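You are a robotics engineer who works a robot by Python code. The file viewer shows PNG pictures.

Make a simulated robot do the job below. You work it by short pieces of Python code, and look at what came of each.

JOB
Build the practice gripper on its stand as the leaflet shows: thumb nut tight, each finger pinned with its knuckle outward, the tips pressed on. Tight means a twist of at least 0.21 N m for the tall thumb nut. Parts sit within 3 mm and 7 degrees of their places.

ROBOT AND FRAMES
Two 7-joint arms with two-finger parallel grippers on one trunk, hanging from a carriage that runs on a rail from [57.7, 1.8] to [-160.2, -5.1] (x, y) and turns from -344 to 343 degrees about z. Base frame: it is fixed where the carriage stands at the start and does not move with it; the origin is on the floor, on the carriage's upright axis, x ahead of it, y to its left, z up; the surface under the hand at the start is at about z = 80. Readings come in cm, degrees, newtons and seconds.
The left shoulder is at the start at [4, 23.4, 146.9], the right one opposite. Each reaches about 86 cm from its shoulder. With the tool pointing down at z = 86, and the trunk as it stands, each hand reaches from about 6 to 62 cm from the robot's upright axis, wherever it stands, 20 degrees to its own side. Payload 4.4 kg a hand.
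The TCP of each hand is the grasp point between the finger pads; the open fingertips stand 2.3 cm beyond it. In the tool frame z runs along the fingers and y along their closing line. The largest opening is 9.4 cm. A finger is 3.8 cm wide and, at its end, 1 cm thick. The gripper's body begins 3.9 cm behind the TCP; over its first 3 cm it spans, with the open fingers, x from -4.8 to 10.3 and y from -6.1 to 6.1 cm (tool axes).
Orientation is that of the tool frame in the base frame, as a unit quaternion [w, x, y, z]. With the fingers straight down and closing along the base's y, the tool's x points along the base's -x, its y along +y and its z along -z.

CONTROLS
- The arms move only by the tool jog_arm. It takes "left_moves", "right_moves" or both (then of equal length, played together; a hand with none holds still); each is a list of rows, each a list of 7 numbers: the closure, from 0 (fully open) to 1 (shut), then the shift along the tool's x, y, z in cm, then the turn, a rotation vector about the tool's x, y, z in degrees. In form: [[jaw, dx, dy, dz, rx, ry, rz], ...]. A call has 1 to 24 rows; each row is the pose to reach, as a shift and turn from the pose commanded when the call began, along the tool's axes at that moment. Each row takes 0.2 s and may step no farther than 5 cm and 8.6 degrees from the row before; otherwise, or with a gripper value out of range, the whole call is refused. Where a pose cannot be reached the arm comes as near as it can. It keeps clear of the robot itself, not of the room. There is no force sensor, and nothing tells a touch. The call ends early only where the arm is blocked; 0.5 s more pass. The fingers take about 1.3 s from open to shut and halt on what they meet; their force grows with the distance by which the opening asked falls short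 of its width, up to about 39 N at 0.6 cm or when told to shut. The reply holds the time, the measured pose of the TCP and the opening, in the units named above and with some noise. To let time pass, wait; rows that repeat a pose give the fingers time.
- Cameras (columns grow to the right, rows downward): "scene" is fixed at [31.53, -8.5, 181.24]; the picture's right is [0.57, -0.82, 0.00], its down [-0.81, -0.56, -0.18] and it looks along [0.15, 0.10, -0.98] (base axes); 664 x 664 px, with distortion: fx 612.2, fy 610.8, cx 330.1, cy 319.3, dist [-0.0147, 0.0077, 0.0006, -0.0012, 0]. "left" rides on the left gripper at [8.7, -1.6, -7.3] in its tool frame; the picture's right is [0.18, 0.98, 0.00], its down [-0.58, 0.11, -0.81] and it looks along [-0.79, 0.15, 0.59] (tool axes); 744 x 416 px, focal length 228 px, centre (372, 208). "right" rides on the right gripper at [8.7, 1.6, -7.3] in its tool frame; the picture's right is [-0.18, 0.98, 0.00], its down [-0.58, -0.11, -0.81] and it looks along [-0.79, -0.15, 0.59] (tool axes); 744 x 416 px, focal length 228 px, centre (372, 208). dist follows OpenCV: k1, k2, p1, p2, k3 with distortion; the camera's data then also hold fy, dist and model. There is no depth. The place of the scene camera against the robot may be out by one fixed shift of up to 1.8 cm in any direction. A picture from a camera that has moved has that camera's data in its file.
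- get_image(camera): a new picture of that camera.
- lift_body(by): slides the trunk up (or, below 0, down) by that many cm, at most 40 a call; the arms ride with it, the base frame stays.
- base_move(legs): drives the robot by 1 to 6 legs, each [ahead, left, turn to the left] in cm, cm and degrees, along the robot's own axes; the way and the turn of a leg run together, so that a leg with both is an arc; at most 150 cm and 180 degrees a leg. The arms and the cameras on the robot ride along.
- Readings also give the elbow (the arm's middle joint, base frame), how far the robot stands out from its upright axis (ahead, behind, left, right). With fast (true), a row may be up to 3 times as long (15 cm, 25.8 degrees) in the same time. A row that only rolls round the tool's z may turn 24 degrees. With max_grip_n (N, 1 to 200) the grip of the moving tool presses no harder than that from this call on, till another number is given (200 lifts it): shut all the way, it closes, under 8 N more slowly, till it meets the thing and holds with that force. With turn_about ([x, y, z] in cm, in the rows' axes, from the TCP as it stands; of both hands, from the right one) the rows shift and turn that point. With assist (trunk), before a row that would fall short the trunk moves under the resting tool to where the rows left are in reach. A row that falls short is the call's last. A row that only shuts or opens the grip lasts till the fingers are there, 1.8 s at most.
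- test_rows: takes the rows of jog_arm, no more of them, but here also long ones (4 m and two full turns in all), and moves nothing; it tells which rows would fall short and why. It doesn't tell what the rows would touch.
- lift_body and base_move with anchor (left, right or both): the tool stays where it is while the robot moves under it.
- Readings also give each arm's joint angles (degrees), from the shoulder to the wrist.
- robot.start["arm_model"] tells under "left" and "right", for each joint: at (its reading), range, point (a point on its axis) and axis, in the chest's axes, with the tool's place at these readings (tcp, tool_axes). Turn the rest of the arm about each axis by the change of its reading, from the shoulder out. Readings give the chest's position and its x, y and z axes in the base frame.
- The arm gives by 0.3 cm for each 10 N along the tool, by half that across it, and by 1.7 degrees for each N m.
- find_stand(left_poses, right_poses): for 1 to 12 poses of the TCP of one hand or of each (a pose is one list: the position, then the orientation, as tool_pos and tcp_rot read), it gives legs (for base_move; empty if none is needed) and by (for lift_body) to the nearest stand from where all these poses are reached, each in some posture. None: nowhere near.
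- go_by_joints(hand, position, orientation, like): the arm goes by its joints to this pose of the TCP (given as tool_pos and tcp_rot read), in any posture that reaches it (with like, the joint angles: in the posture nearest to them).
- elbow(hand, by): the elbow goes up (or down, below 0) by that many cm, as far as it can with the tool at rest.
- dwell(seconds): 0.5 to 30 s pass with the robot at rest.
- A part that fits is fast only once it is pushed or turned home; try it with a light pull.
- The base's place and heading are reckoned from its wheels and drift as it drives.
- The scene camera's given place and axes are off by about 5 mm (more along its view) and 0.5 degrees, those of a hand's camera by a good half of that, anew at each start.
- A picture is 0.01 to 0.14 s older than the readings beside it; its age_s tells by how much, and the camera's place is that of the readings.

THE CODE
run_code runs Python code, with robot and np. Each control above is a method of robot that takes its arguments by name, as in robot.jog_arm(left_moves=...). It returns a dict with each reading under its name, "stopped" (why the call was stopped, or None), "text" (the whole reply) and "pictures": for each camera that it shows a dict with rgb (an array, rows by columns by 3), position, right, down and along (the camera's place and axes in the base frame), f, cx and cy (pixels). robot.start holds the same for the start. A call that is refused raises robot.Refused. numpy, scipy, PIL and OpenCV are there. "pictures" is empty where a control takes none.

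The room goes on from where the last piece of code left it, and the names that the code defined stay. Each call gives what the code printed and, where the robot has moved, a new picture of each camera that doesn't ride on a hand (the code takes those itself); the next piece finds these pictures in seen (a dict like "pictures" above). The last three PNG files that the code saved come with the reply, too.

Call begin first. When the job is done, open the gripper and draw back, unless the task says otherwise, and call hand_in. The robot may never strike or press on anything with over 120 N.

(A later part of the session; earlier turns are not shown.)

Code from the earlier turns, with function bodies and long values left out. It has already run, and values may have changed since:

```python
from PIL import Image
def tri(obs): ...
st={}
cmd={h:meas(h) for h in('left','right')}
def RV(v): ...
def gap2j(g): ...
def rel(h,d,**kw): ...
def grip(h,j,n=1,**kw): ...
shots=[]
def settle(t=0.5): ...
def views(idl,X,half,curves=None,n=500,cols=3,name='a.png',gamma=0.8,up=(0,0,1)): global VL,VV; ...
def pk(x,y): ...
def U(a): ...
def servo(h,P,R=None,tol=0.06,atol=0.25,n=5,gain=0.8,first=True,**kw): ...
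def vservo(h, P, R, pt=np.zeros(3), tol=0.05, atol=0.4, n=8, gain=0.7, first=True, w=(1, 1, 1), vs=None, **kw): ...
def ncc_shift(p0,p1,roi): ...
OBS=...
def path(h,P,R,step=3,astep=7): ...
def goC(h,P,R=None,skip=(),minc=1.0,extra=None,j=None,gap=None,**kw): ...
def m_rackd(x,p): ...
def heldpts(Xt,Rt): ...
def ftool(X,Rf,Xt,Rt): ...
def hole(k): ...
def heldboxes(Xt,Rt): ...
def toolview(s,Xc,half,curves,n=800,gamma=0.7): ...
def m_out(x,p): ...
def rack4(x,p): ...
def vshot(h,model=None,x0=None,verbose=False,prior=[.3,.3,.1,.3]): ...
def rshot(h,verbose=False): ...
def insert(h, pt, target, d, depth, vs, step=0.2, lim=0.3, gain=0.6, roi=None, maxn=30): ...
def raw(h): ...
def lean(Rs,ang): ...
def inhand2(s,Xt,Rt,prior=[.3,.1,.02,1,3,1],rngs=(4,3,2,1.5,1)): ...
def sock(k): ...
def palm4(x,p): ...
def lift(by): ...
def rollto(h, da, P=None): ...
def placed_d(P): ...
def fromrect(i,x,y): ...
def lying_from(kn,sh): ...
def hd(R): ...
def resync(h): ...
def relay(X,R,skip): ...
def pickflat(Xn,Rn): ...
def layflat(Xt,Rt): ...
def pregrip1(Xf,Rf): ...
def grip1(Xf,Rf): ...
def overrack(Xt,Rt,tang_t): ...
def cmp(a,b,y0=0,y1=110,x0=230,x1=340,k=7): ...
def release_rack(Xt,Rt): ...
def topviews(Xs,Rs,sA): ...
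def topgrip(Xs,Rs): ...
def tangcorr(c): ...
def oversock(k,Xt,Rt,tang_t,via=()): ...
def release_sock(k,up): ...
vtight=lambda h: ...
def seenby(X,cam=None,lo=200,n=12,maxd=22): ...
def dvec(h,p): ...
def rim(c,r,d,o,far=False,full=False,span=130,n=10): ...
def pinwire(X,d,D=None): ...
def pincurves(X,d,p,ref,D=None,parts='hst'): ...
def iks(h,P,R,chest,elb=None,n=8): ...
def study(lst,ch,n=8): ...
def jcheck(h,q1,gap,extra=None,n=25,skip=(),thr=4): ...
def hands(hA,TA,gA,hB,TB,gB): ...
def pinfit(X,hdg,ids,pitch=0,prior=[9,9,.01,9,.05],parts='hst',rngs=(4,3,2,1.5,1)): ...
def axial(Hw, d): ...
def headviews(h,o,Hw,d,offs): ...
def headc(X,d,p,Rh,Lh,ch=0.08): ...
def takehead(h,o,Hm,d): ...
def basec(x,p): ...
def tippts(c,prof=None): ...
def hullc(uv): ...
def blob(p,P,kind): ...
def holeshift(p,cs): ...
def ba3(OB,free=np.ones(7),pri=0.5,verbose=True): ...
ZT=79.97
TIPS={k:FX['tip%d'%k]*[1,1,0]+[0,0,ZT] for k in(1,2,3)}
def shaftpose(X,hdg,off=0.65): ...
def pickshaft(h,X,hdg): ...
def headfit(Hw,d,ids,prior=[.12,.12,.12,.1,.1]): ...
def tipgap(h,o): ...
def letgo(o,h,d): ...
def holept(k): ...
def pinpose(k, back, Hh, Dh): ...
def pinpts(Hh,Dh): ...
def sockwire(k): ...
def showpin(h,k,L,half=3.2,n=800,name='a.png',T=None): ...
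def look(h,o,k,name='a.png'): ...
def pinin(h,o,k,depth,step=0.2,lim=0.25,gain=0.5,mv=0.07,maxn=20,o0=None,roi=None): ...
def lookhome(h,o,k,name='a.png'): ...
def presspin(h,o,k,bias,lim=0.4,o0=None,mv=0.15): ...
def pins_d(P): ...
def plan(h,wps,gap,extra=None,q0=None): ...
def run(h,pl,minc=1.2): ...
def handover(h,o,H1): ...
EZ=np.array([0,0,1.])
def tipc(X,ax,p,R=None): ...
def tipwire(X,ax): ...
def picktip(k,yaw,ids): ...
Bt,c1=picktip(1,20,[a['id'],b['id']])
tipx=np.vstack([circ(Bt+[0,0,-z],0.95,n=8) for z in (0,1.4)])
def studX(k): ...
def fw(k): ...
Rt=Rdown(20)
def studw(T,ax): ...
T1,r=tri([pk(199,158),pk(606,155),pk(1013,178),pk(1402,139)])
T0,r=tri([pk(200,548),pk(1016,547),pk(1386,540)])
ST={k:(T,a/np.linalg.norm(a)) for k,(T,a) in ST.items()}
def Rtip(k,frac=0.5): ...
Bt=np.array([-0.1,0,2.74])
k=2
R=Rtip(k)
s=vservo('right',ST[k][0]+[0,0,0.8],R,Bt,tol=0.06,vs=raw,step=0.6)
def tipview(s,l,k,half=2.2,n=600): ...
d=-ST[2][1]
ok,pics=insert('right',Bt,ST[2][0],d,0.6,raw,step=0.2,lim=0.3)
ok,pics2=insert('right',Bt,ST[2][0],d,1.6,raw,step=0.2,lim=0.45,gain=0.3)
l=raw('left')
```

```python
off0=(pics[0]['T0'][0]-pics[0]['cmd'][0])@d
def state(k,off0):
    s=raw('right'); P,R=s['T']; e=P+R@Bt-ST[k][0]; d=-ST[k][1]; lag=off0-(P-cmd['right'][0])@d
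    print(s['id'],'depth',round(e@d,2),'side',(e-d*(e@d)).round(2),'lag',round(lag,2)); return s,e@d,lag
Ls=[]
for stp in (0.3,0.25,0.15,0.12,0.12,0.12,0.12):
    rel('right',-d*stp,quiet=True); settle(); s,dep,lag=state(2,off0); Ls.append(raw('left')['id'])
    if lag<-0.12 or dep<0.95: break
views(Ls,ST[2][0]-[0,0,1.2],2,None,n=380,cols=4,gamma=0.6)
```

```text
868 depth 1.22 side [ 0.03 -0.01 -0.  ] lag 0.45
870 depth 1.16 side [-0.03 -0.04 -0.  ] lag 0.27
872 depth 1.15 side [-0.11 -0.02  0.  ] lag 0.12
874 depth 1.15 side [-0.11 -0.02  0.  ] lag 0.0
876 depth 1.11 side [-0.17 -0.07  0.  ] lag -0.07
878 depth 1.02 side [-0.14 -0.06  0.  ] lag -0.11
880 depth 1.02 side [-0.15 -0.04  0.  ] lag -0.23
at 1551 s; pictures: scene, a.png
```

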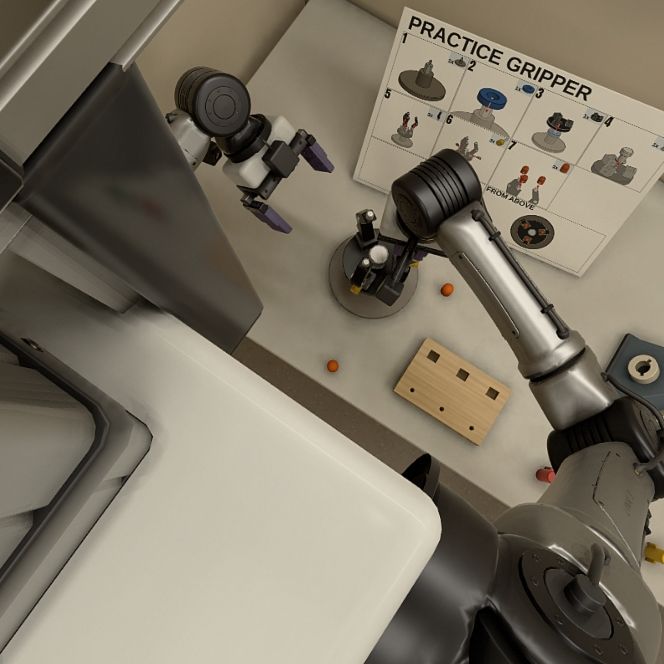

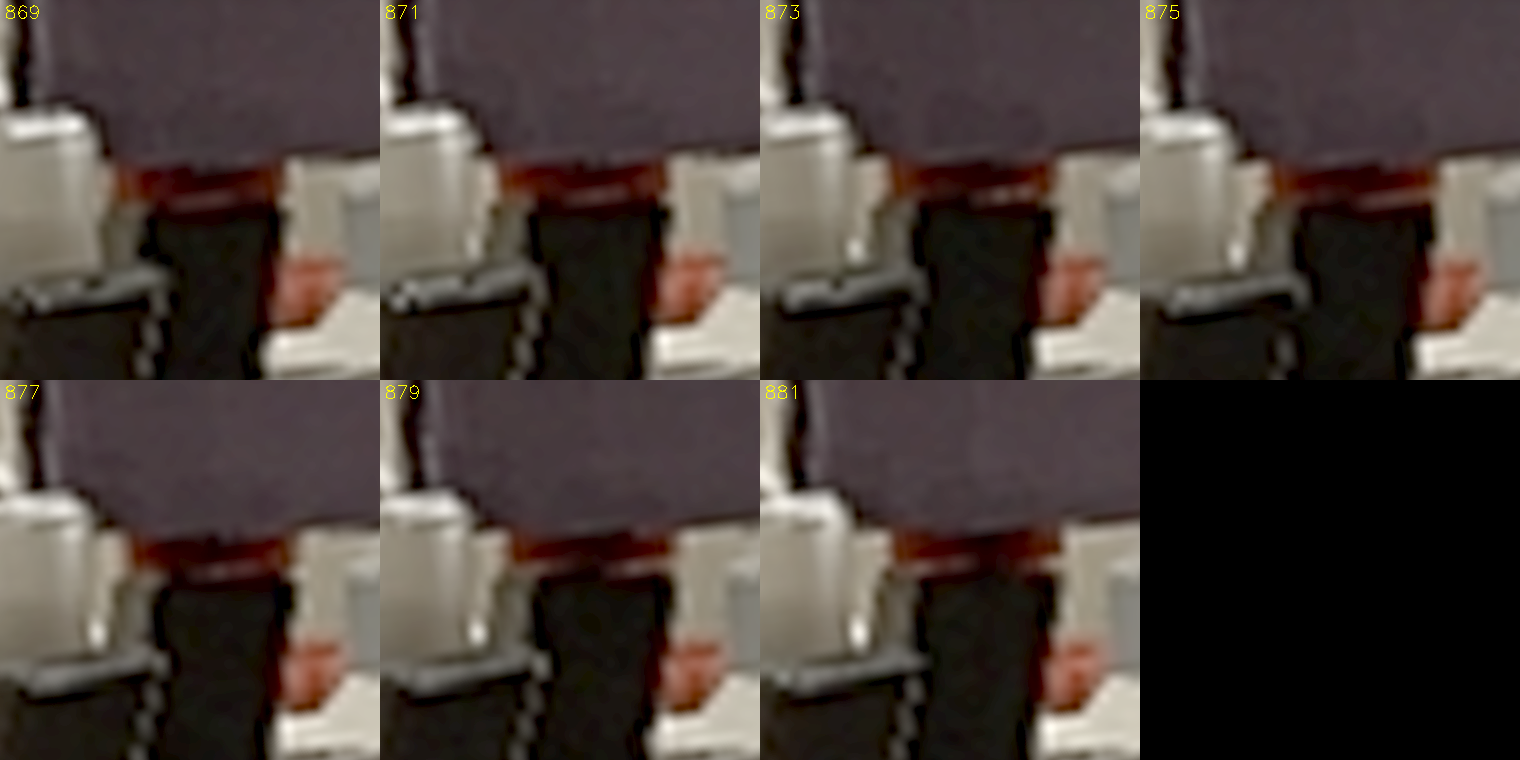

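```python
Ls=[]
for stp in (0.3,0.25,0.25,0.2,0.2,0.15):
    rel('right',d*stp,quiet=True); settle(); s,dep,lag=state(2,off0)
    if lag>0.95: break
Ls.append(raw('left')['id']); print(ncc_shift(c1,s,(340,110,400,190)) if 0 else '')
rel('right',-d*(lag-0.02),step=0.3,quiet=True); settle(); s,dep,lag=state(2,off0); Ls.append(raw('left')['id'])
views(Ls+[s['id']],ST[2][0]-[0,0,1.0],2,None,n=500,cols=3,gamma=0.6)
```

```text
882 depth 1.16 side [-0.11  0.03  0.  ] lag -0.07
883 depth 1.16 side [0.02 0.05 0.  ] lag 0.19
884 depth 1.23 side [0.02 0.04 0.  ] lag 0.36
885 depth 1.2 side [0.04 0.09 0.  ] lag 0.59
886 depth 1.24 side [0.07 0.07 0.  ] lag 0.76
OFF TARGET  0.0001, 1.0]]
right at [ 58.36  -3.57 101.43] err [0.17 0.31 0.93] rerr [ 0.7 -0.4  0.4] gap 1.75 q [30.1, 22.0, -69.2, 104.6, 36.9, -93.4, 49.5] elb [ 45. -34. 118.] cz 147.89
Traceback (most recent call last):
  File "code200", line 3, in <module>
    rel('right',d*stp,quiet=True); settle(); s,dep,lag=state(2,off0)
    ~~~^^^^^^^^^^^^^^^^^^^^^^^^^^
  File "code4", line 42, in rel
    def rel(h,d,**kw): return go(h,cmd[h][0]+np.array(d,float),**kw)
                              ~~^^^^^^^^^^^^^^^^^^^^^^^^^^^^^^^^^^^^
  File "code4", line 41, in go
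    return play(h,interp(p0,R0,p,R,step,astep),j,**kw)
  File "code67", line 8, in play
    print('OFF TARGET',last['text'].split('chest axes')[1][60:]); rep(h); raise Stop()
                                                                          ^^^^^^^^^^^^
Stop
at 1556 s; pictures: scene
```

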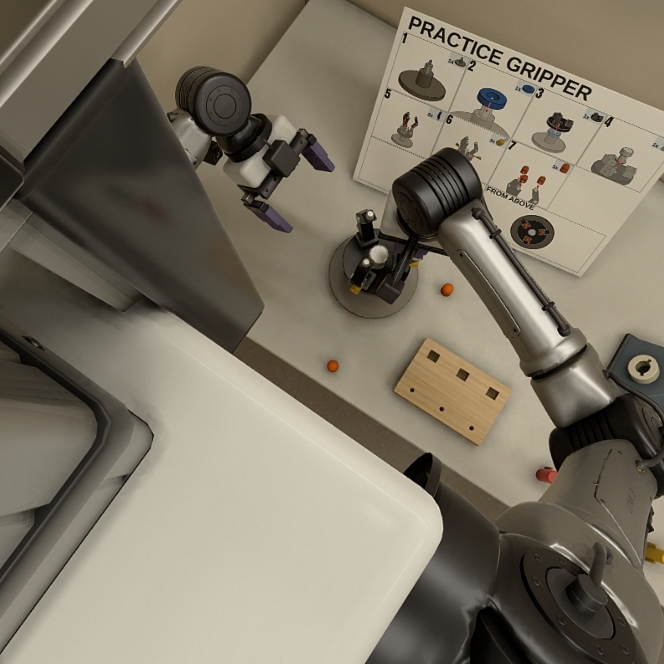

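```python
s,dep,lag=state(2,off0); Ls=[raw('left')['id']]
rel('right',-d*(lag-0.05),step=0.3,quiet=True); settle(); s,dep,lag=state(2,off0); Ls.append(raw('left')['id'])
views(Ls+[s['id']],ST[2][0]-[0,0,1.0],2,None,n=500,cols=3,gamma=0.6)
```

```text
887 depth 1.29 side [0.12 0.15 0.  ] lag 0.85
889 depth 1.29 side [-0.04  0.03  0.  ] lag 0.05
at 1557 s; pictures: scene, a.png
```

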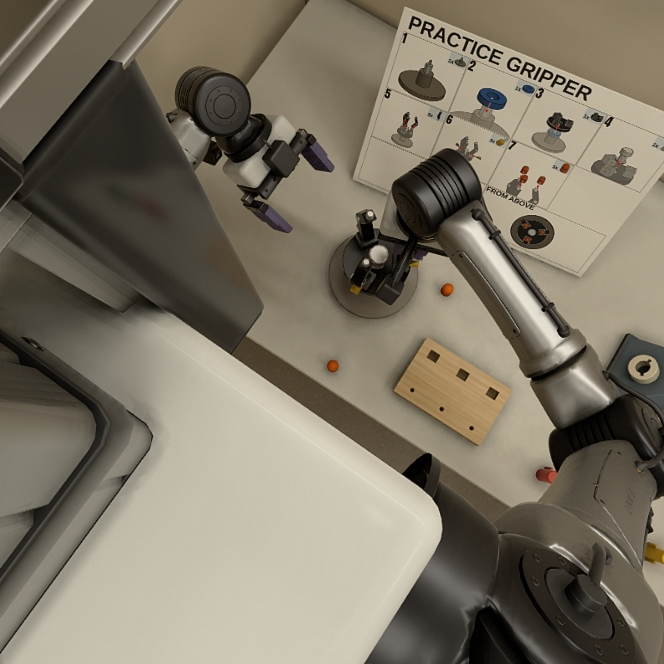

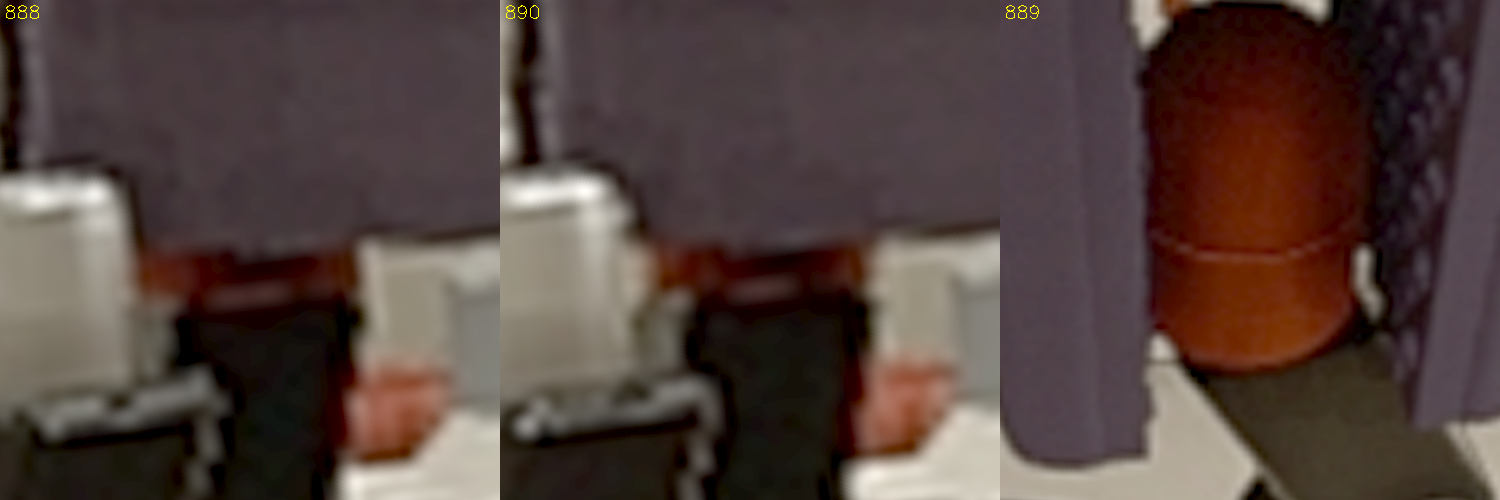

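```python
grip('right',gap2j(3.2)); settle(); a=raw('right'); rel('right',-d*1.5,step=0.5,quiet=True); rel('right',[0,0,3],step=1.5); settle(); b=raw('right'); l=raw('left')
F2=ST[2][0]+d*1.24
views([a['id'],b['id'],l['id']],F2+[0,0,1.0],2.5,None,n=500,cols=3,gamma=0.6); A=np.array(Image.open('a.png'))
views([a['id'],b['id'],l['id']],F2+[0,0,1.0],2.5,tipwire(F2,-d),n=500,cols=3,gamma=0.6); Image.fromarray(np.vstack([A,np.array(Image.open('a.png'))])).save('a.png')
```

```text
right at [ 58.15  -3.73 101.26] err [-0.06  0.18 -0.03] rerr [ 0.4 -0.3  0.3] gap 3.24 q [29.9, 22.2, -69.3, 104.7, 36.7, -93.4, 49.6] elb [ 45. -34. 117.] cz 147.95
right at [ 58.05  -3.91 105.59] err [-0.2   0.06 -0.21] rerr [ 0.5 -0.3  0.3] gap 3.24 q [31.6, 22.8, -67.2, 110.8, 39.4, -99.5, 51.7] elb [ 46. -34. 118.] cz 147.96
at 1561 s; pictures: scene, a.png
```

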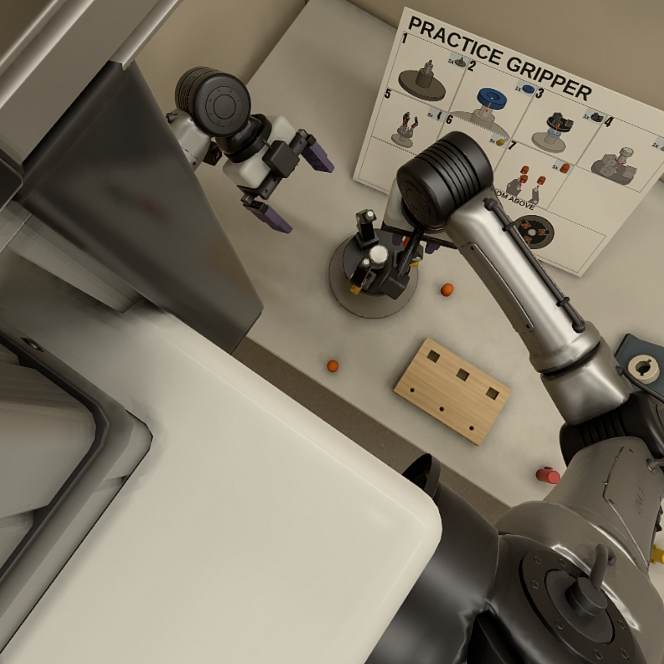

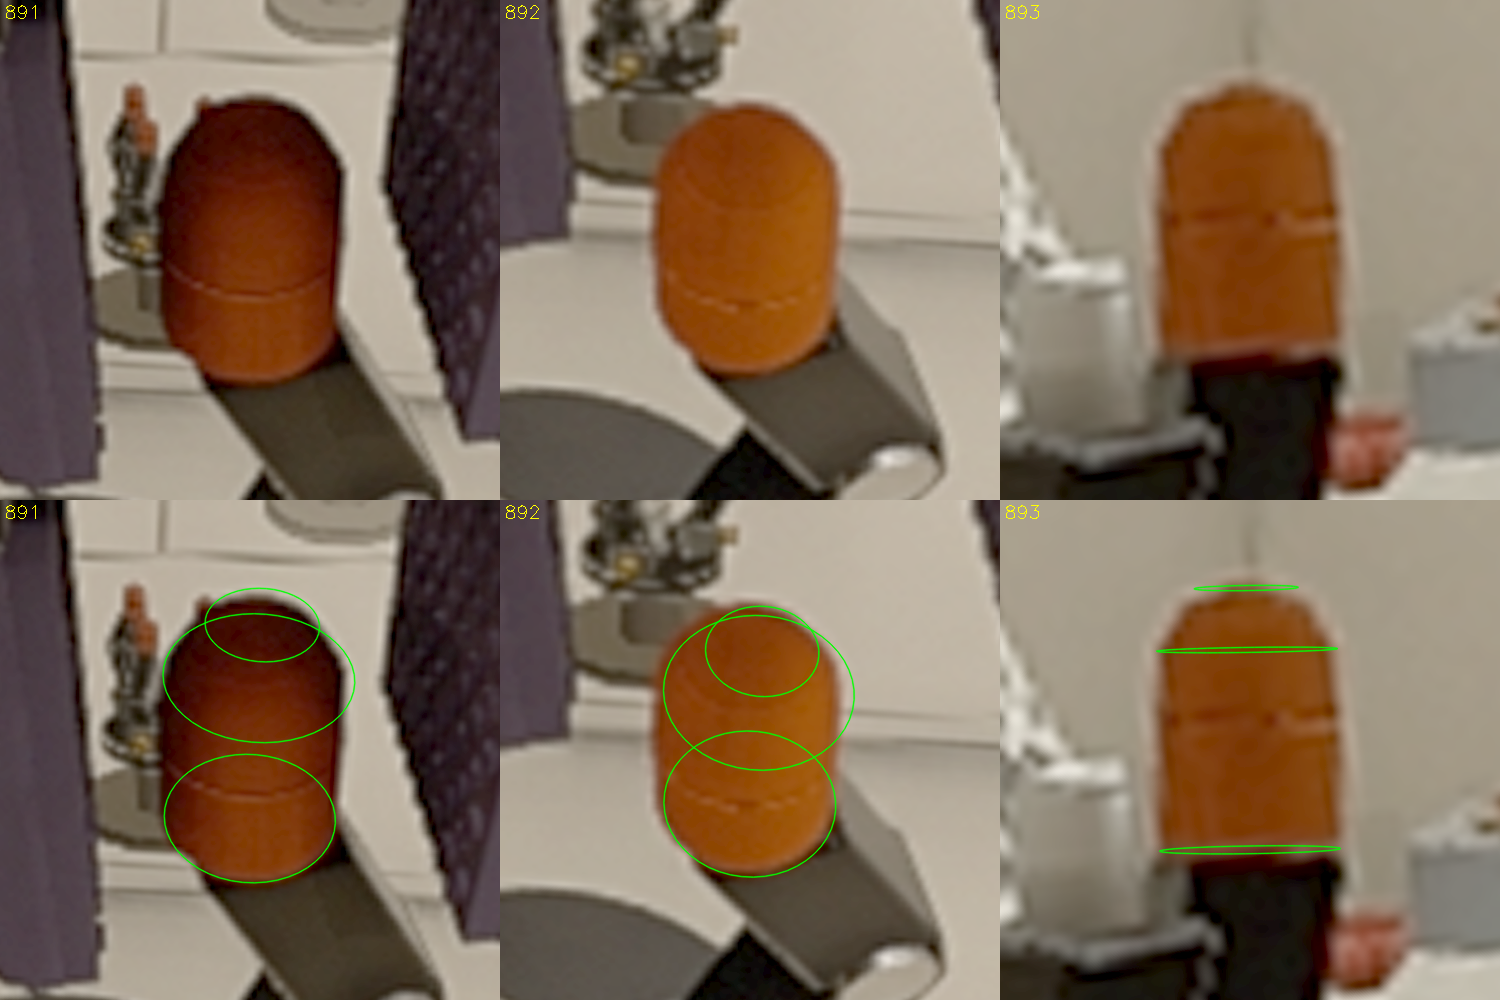

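```python
TIPPED=[2]
def _tipsd(W):
    out=np.full(len(W),99.)
    for k in range(3):
        top=101.6 if k in TIPPED else 100.05; r=np.linalg.norm(W[:,:2]-ST[k][0][:2],axis=1)-(1.0 if k in TIPPED else 0.6)
        dz=np.maximum(W[:,2]-top,98.5-W[:,2]); out=np.minimum(out,np.hypot(np.maximum(r,0),np.maximum(dz,0)))
    return out
OBS['tops']=_tipsd
goC('right',[56,-5,107],Rt); goC('right',[43,-7,106],Rt); goC('right',[39,-6,92],Rt); settle(); i1=raw('right')['id']
goC('right',[40,-3.44,88],Rt); settle(); i2=raw('right')['id']
views([i1,i2],TIPS[2]*[1,1,0]+[0,0,ZT+1.3],3,tipwire(np.r_[TIPS[2][:2],ZT],EZ),n=600,gamma=0.6)
```

```text
right at [ 55.98  -4.87 106.88] err [-0.02  0.13 -0.12] rerr [ 0.5 -0.1  0.1] gap 3.24 q [30.6, 24.6, -67.6, 116.3, 38.6, -102.4, 54.3] elb [ 46. -36. 118.] cz 147.96
right at [ 43.04  -7.04 105.96] err [ 0.04 -0.04 -0.04] rerr [ 0.4 -0.2  0.2] gap 3.24 q [19.5, 30.5, -76.1, 132.3, 27.0, -104.7, 64.3] elb [ 38. -39. 116.] cz 147.82
right at [38.78 -6.09 92.17] err [-0.22 -0.09  0.17] rerr [0.3 0.  0.1] gap 3.24 q [11.8, 28.8, -83.1, 111.9, 15.1, -84.4, 62.4] elb [ 34. -38. 114.] cz 148.0
right at [39.81 -3.36 88.05] err [-0.19  0.08  0.05] rerr [0.3 0.  0.1] gap 3.24 q [12.4, 23.0, -83.9, 100.8, 15.0, -79.2, 61.5] elb [ 34. -34. 113.] cz 148.01
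at 1566 s; pictures: scene, a.png
```

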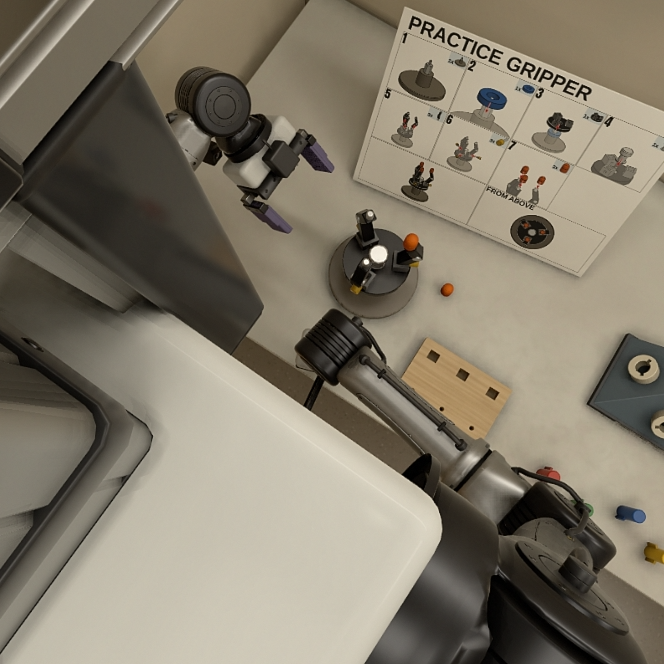

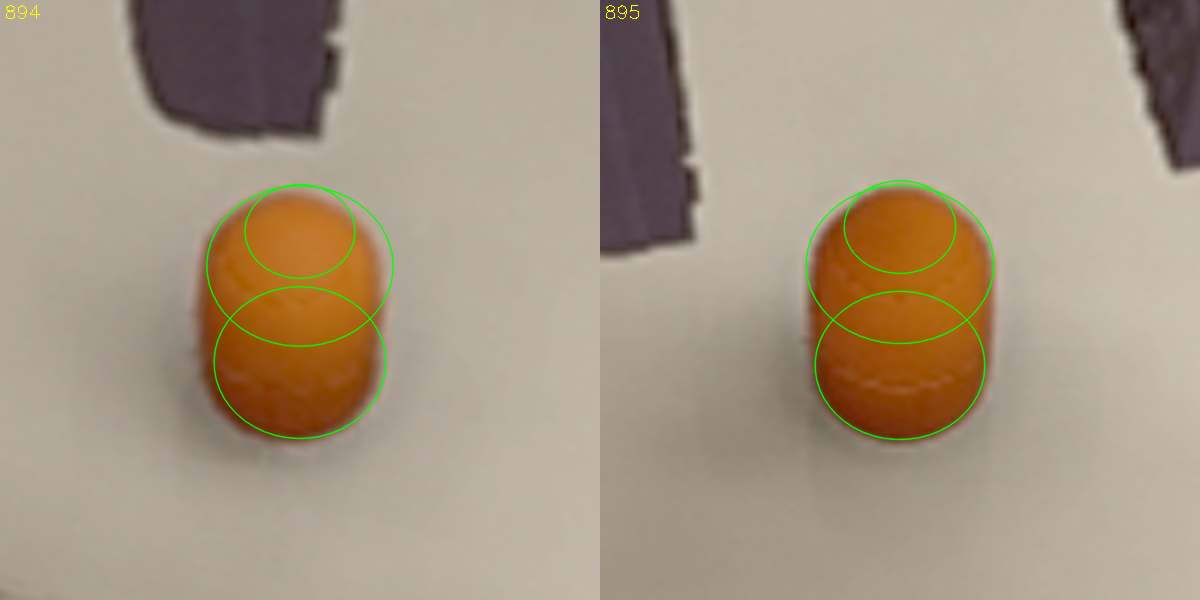

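```python
Bt2,c2=picktip(2,20,[i1,i2]); print(Bt2)
```

```text
fit [39.951 -3.445] n 68 med 0.47
right servo 1 at [39.96 -3.4  85.36] res [-0.01 -0.04 -0.09] [-0.3  0.1 -0.2] gap 3.24 q [11.8, 21.7, -83.8, 95.0, 14.5, -74.8, 60.3] elb [ 34. -34. 113.]
right servo 3 at [39.94 -3.45 82.68] res [ 0.01  0.01 -0.01] [-0.  -0.1  0.1] gap 3.24 q [11.8, 20.1, -84.7, 89.0, 14.5, -70.6, 60.3] elb [ 34. -33. 112.]
fit [39.937 -3.426] n 34 med 0.2
right at [39.98 -3.41 82.79] err [-0.11  0.2   0.11] rerr [ 0.4 -0.2  0.1] gap 1.86 q [11.8, 20.1, -84.6, 89.2, 14.5, -70.8, 60.3] elb [ 34. -33. 112.] cz 147.99
right at [39.99 -3.43 82.75] err [-0.1   0.18  0.07] rerr [ 0.4 -0.3  0.1] gap 1.81 q [11.8, 20.1, -84.6, 89.1, 14.5, -70.7, 60.3] elb [ 34. -33. 112.] cz 147.99
bottom in tool [0.05 0.03 2.79] gap 1.81
right at [39.96 -3.57 88.63] err [-0.13  0.04 -0.05] rerr [ 0.4 -0.2  0.1] gap 1.81 q [12.2, 23.4, -83.2, 102.0, 15.1, -80.4, 61.4] elb [ 34. -35. 113.] cz 147.99
[0.05163945 0.         2.78577714]
at 1579 s; pictures: scene, a.png
```

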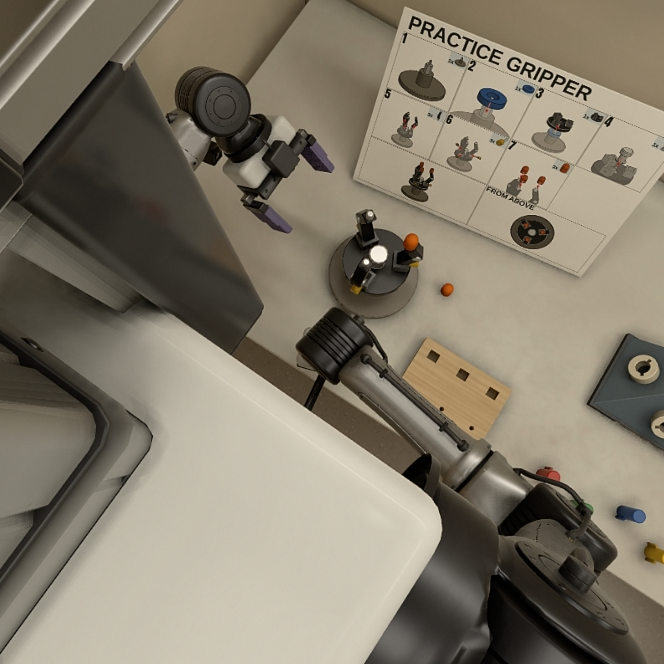

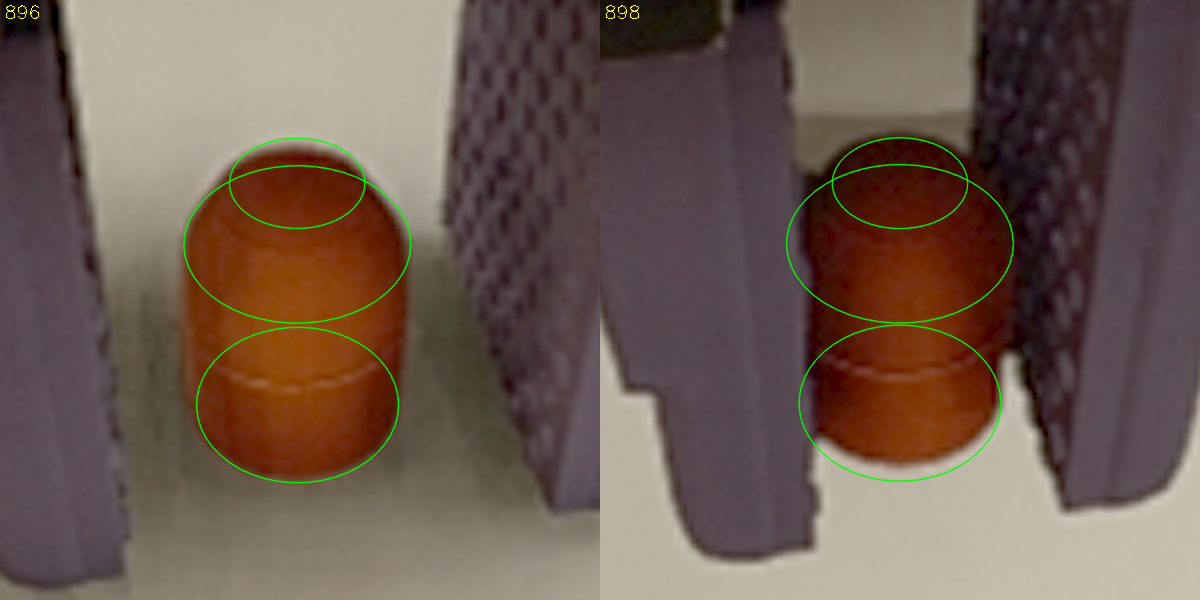

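```python
Bt=np.array([-0.08,0,2.73]); k=0; R=Rtip(k)
goC('right',[42,-6,106],Rt,extra=tipx); goC('right',[54,2,106.5],Rt,extra=tipx); goC('right',ST[k][0]+[0,0,3.5]-R@Bt,R,extra=tipx)
servo('right',ST[k][0]+[0,0,2]-R@Bt,R,tol=0.1,n=1,step=1)
s=vservo('right',ST[k][0]+ST[k][1]*0.8,R,Bt,tol=0.06,vs=raw,step=0.6,n=5); l=raw('left'); tipview(s,l,k)
```

```text
right at [ 42.2   -6.   105.81] err [ 0.2  -0.   -0.19] rerr [ 0.1  0.1 -0.2] gap 1.81 q [18.8, 28.5, -76.9, 131.8, 25.8, -106.2, 65.4] elb [ 38. -38. 116.] cz 147.96
right at [ 53.77   2.11 106.64] err [-0.23  0.11  0.14] rerr [ 0.2  0.  -0.1] gap 1.81 q [29.8, 14.2, -70.8, 111.8, 34.2, -105.9, 58.7] elb [ 46. -29. 116.] cz 147.99
right at [ 58.5    3.21 106.39] err [ 0.08 -0.05  0.22] rerr [ 0.5 -0.4 -0.2] gap 1.81 q [33.5, 11.4, -68.7, 103.3, 36.2, -104.0, 54.3] elb [ 48. -27. 118.] cz 147.99
right servo 1 at [ 58.46   3.26 104.65] res [-0.03 -0.    0.02] [-0.2  0.1 -0.3] gap 1.81 q [32.8, 11.3, -69.5, 100.9, 35.4, -101.9, 53.0] elb [ 48. -27. 117.]
right vservo 5 shot 904 res [-0.01  0.01 -0.1 ] [ 0.1 -0.  -0.1] corr [0. 0. 0. 0.] q [32.3, 11.1, -69.9, 99.3, 34.7, -100.7, 52.6] elb [ 47. -27. 117.]
at 1592 s; pictures: scene, a.png
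```

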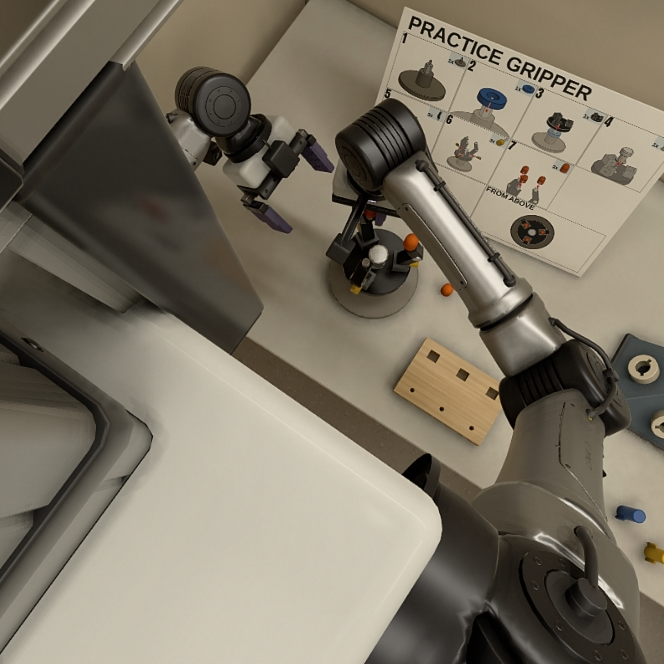

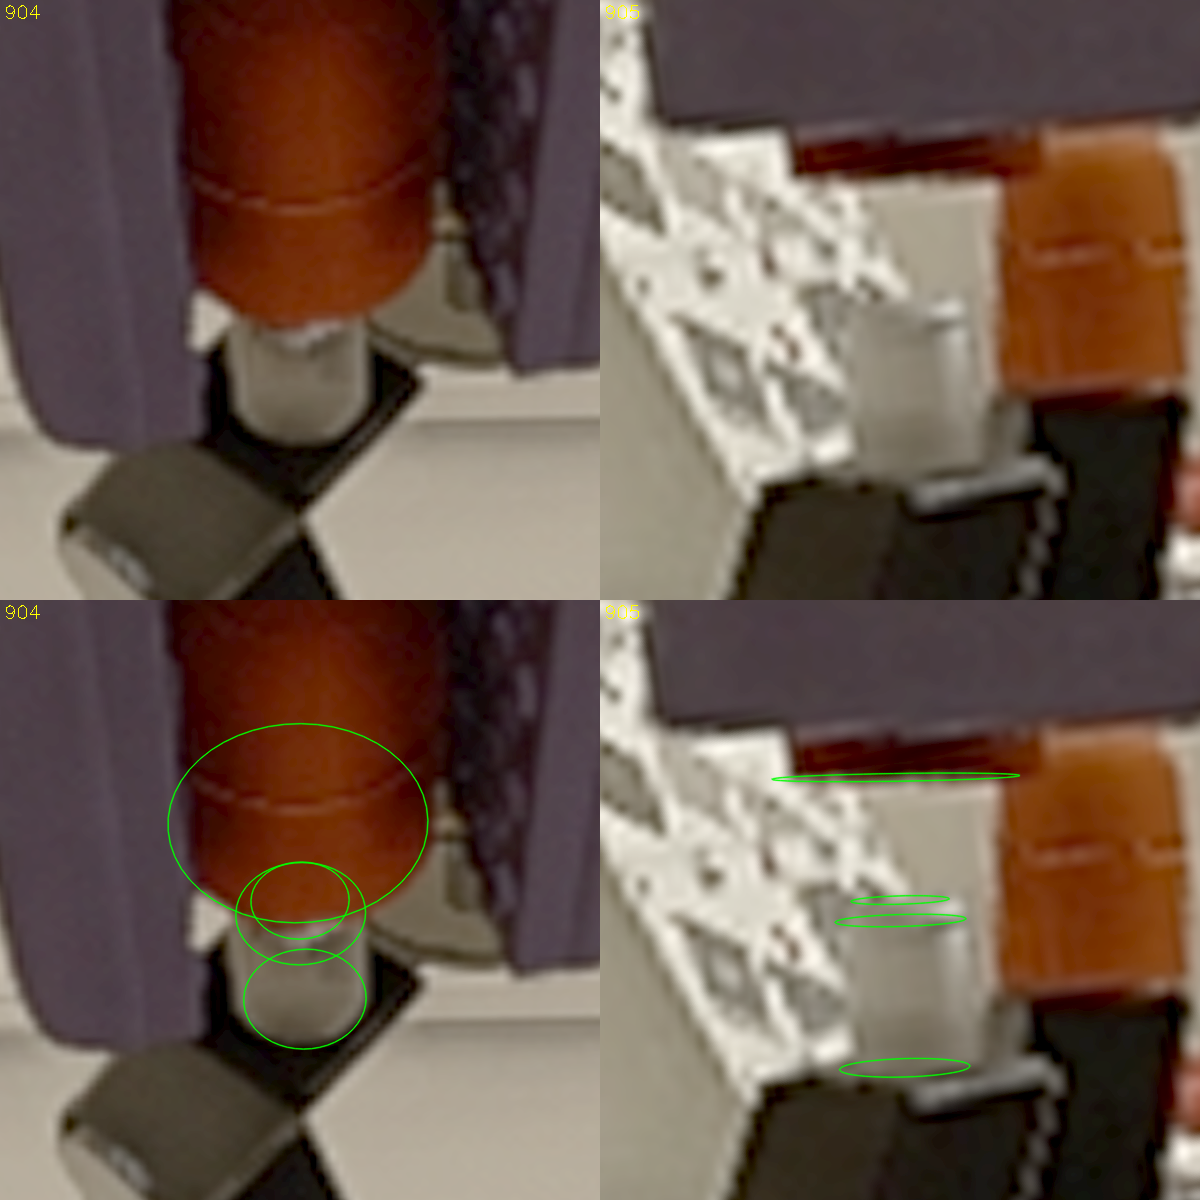

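```python
ST[0]=(ST[0][0]+U(20)*0.04,ST[0][1]); d=-ST[0][1]
ok,pics=insert('right',Bt,ST[0][0],d,0.6,raw,step=0.2,lim=0.3); l=raw('left'); tipview(pics[-1],l,0); print(ok,st['right_finger_gap'])
```

```text
907 depth -0.64 side [-0.05 -0.04  0.  ] lag -0.06 corr [0. 0. 0. 0.] 
908 depth -0.48 side [-0.06 -0.    0.  ] lag -0.02 corr [0. 0. 0. 0.] 
909 depth -0.27 side [-0.    0.12 -0.  ] lag -0.03 corr [0. 0. 0. 0.] 
910 depth -0.07 side [ 0.13 -0.01 -0.  ] lag -0.03 corr [0. 0. 0. 0.] 
911 depth 0.13 side [ 0.   -0.03  0.  ] lag -0.02 corr [0. 0. 0. 0.] 
912 depth 0.28 side [-0.01 -0.03  0.  ] lag 0.02 corr [0. 0. 0. 0.] 
913 depth 0.44 side [ 0.07 -0.07  0.  ] lag 0.06 corr [0. 0. 0. 0.] 
914 depth 0.61 side [-0.03 -0.05  0.  ] lag 0.05 corr [0. 0. 0. 0.] 
True 1.81
at 1600 s; pictures: scene, a.png
```

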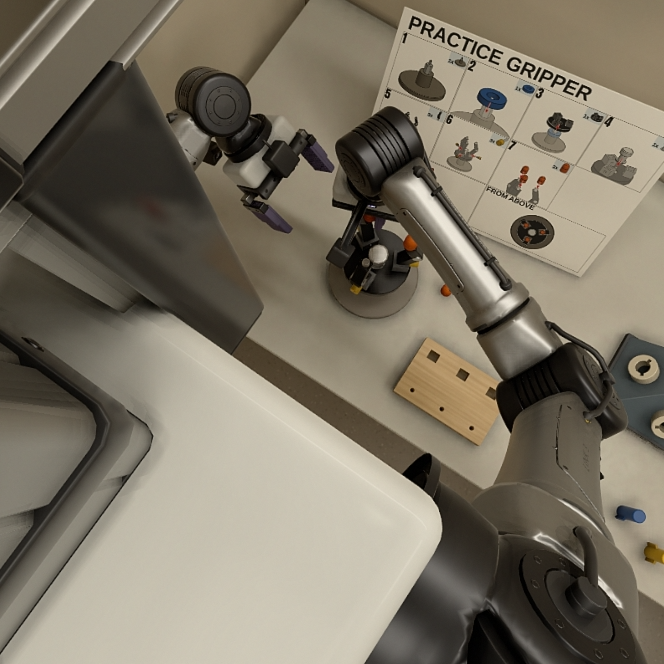

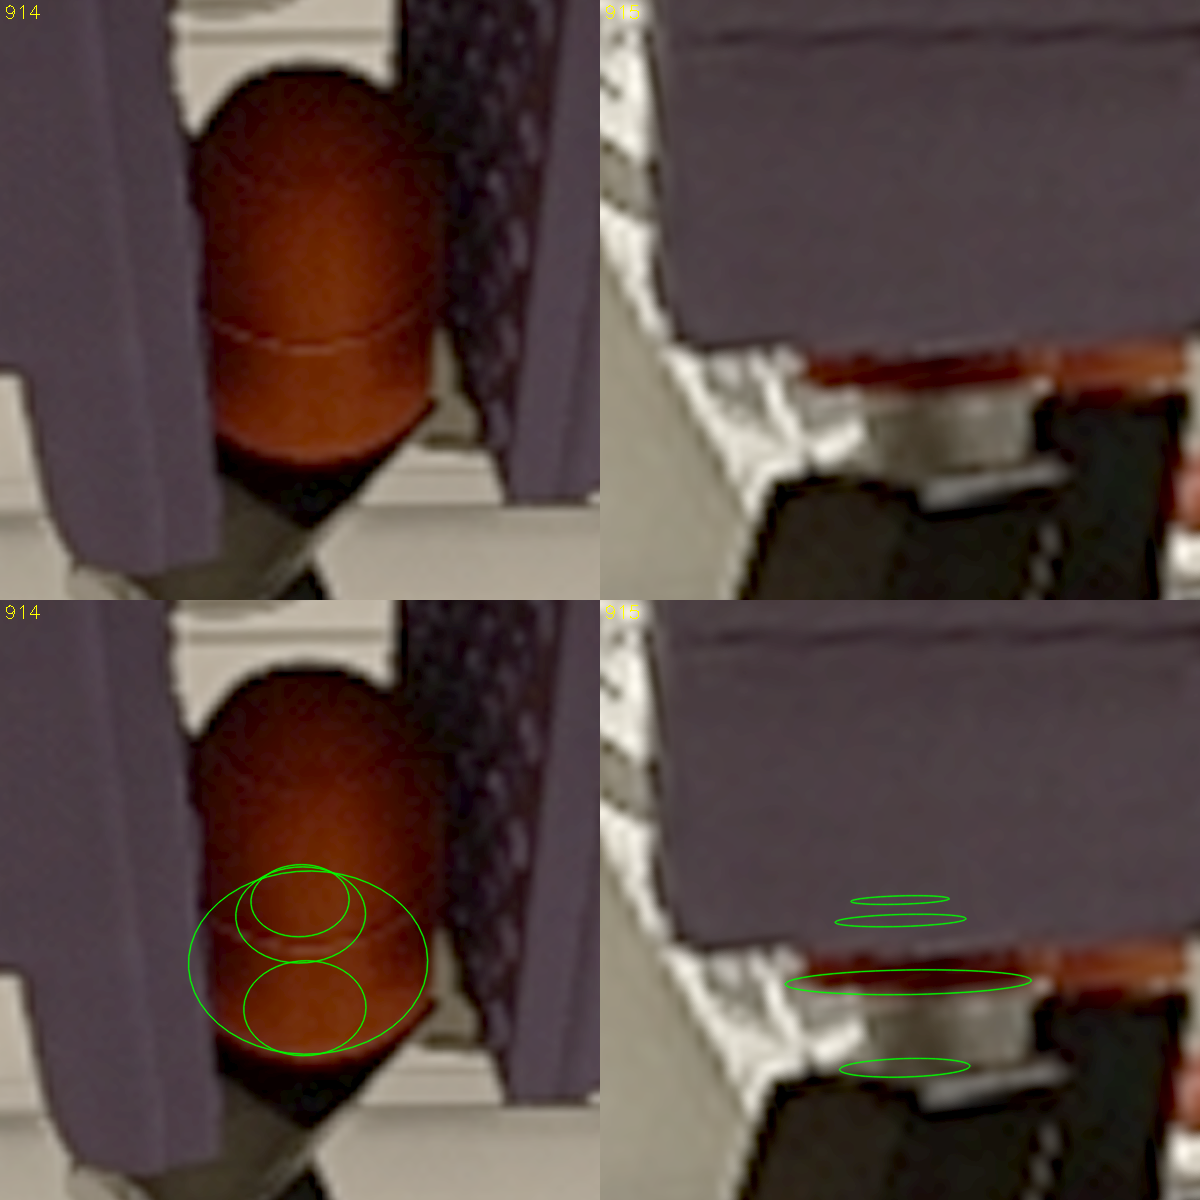

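```python
def presshome(k,off0):
    d=-ST[k][1]; Ls=[]
    def push(maxlag):
        s,dep,lag=state(k,off0)
        for i in range(12):
            if lag>maxlag-0.08 or dep>1.6: break
            rel('right',d*min(0.22,maxlag-lag),quiet=True,lim=(1.3,2)); settle(); s,dep,lag=state(k,off0)
        Ls.append(raw('left')['id']); return s,dep,lag
    s,dep,lag=push(0.7); print('pull'); assert 1.05<dep<1.5
    rel('right',-d*lag,step=0.3,quiet=True); settle(); s,dep0,lag=state(k,off0)
    for i in range(4):
        rel('right',-d*0.11,quiet=True); settle(); s,dep,lag=state(k,off0)
        if lag<-0.12 or dep<dep0-0.25: break
    Ls.append(raw('left')['id']); print('press again'); s,dep,lag=push(0.85)
    rel('right',-d*(lag-0.05),step=0.3,quiet=True); settle(); s,dep,lag=state(k,off0); Ls.append(raw('left')['id'])
    views(Ls,ST[k][0]-[0,0,1.0],2,None,n=400,cols=4,gamma=0.6)
off0=np.mean([(p['T0'][0]-p['cmd'][0])@d for p in pics[:5]]); presshome(0,off0)
```

```text
916 depth 0.61 side [-0.03 -0.05  0.  ] lag 0.08
917 depth 0.69 side [-0.01  0.04 -0.  ] lag 0.22
918 depth 0.77 side [ 0.05 -0.07  0.  ] lag 0.36
919 depth 1.11 side [ 0.03 -0.07  0.  ] lag 0.24
920 depth 1.19 side [ 0.04 -0.04  0.  ] lag 0.37
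921 depth 1.23 side [ 0.08 -0.04 -0.  ] lag 0.56
922 depth 1.28 side [ 0.15  0.03 -0.  ] lag 0.65
pull
924 depth 1.18 side [-0.1   0.09 -0.  ] lag 0.1
925 depth 1.17 side [-0.09  0.02  0.  ] lag 0.0
926 depth 1.15 side [-0.15  0.01  0.  ] lag -0.09
927 depth 1.1 side [-0.29 -0.04  0.01] lag -0.15
press again
929 depth 1.1 side [-0.29 -0.04  0.01] lag -0.15
930 depth 1.18 side [-0.07 -0.07  0.  ] lag -0.01
931 depth 1.21 side [-0.01 -0.07  0.  ] lag 0.18
932 depth 1.25 side [-0.04 -0.04  0.  ] lag 0.36
933 depth 1.28 side [-0.   -0.04  0.  ] lag 0.55
934 depth 1.45 side [ 0.13  0.06 -0.  ] lag 0.6
935 depth 1.48 side [ 0.09  0.1  -0.01] lag 0.79
937 depth 1.46 side [-0.03 -0.03  0.  ] lag 0.07
at 1617 s; pictures: scene, a.png
```

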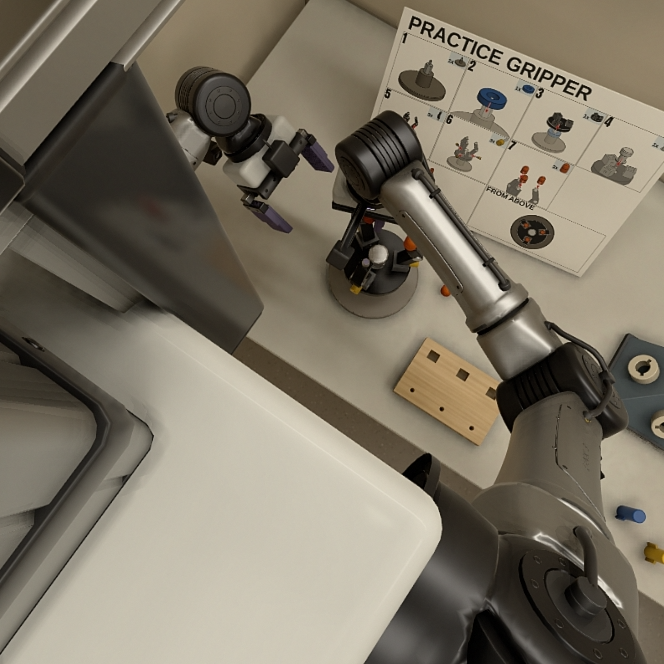

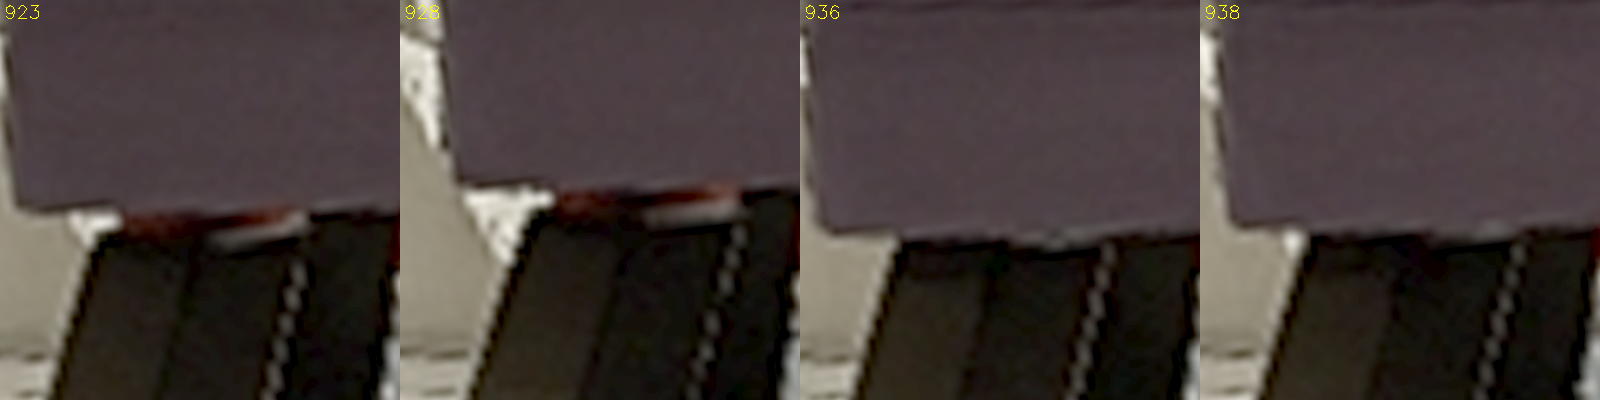

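```python
A=np.hstack([np.array(Image.fromarray(shots[i]['rgb'][110:220,320:420]).resize((400,440),Image.LANCZOS)) for i in (914,922,933,937)]); A=(255*(A/255.)**0.6).astype(np.uint8); Image.fromarray(A).save('b.png')
grip('right',gap2j(3.2)); settle(); a=raw('right'); rel('right',-d*1.8,step=0.5,quiet=True); rel('right',[0,0,3.2],step=1.5); settle(); b=raw('right'); l=raw('left'); TIPPED.append(0)
F0=ST[0][0]+d*1.24
views([a['id'],b['id'],l['id']],F0+[0,0,1.0],2.5,None,n=500,cols=3,gamma=0.6); A=np.array(Image.open('a.png'))
views([a['id'],b['id'],l['id']],F0+[0,0,1.0],2.5,tipwire(F0,-d),n=500,cols=3,gamma=0.6); Image.fromarray(np.vstack([A,np.array(Image.open('a.png'))])).save('a.png')
```

```text
right at [ 58.43   3.18 101.08] err [-0.04  0.14  0.01] rerr [ 0.2 -0.2 -0. ] gap 3.18 q [31.6, 11.2, -71.4, 96.1, 33.7, -97.0, 51.9] elb [ 47. -27. 117.] cz 147.93
right at [ 58.36   3.25 106.25] err [-0.15  0.16  0.19] rerr [ 0.3 -0.2 -0.1] gap 3.18 q [33.5, 11.1, -68.9, 102.9, 36.4, -104.5, 54.2] elb [ 48. -27. 117.] cz 147.93
at 1621 s; pictures: scene, b.png, a.png
```

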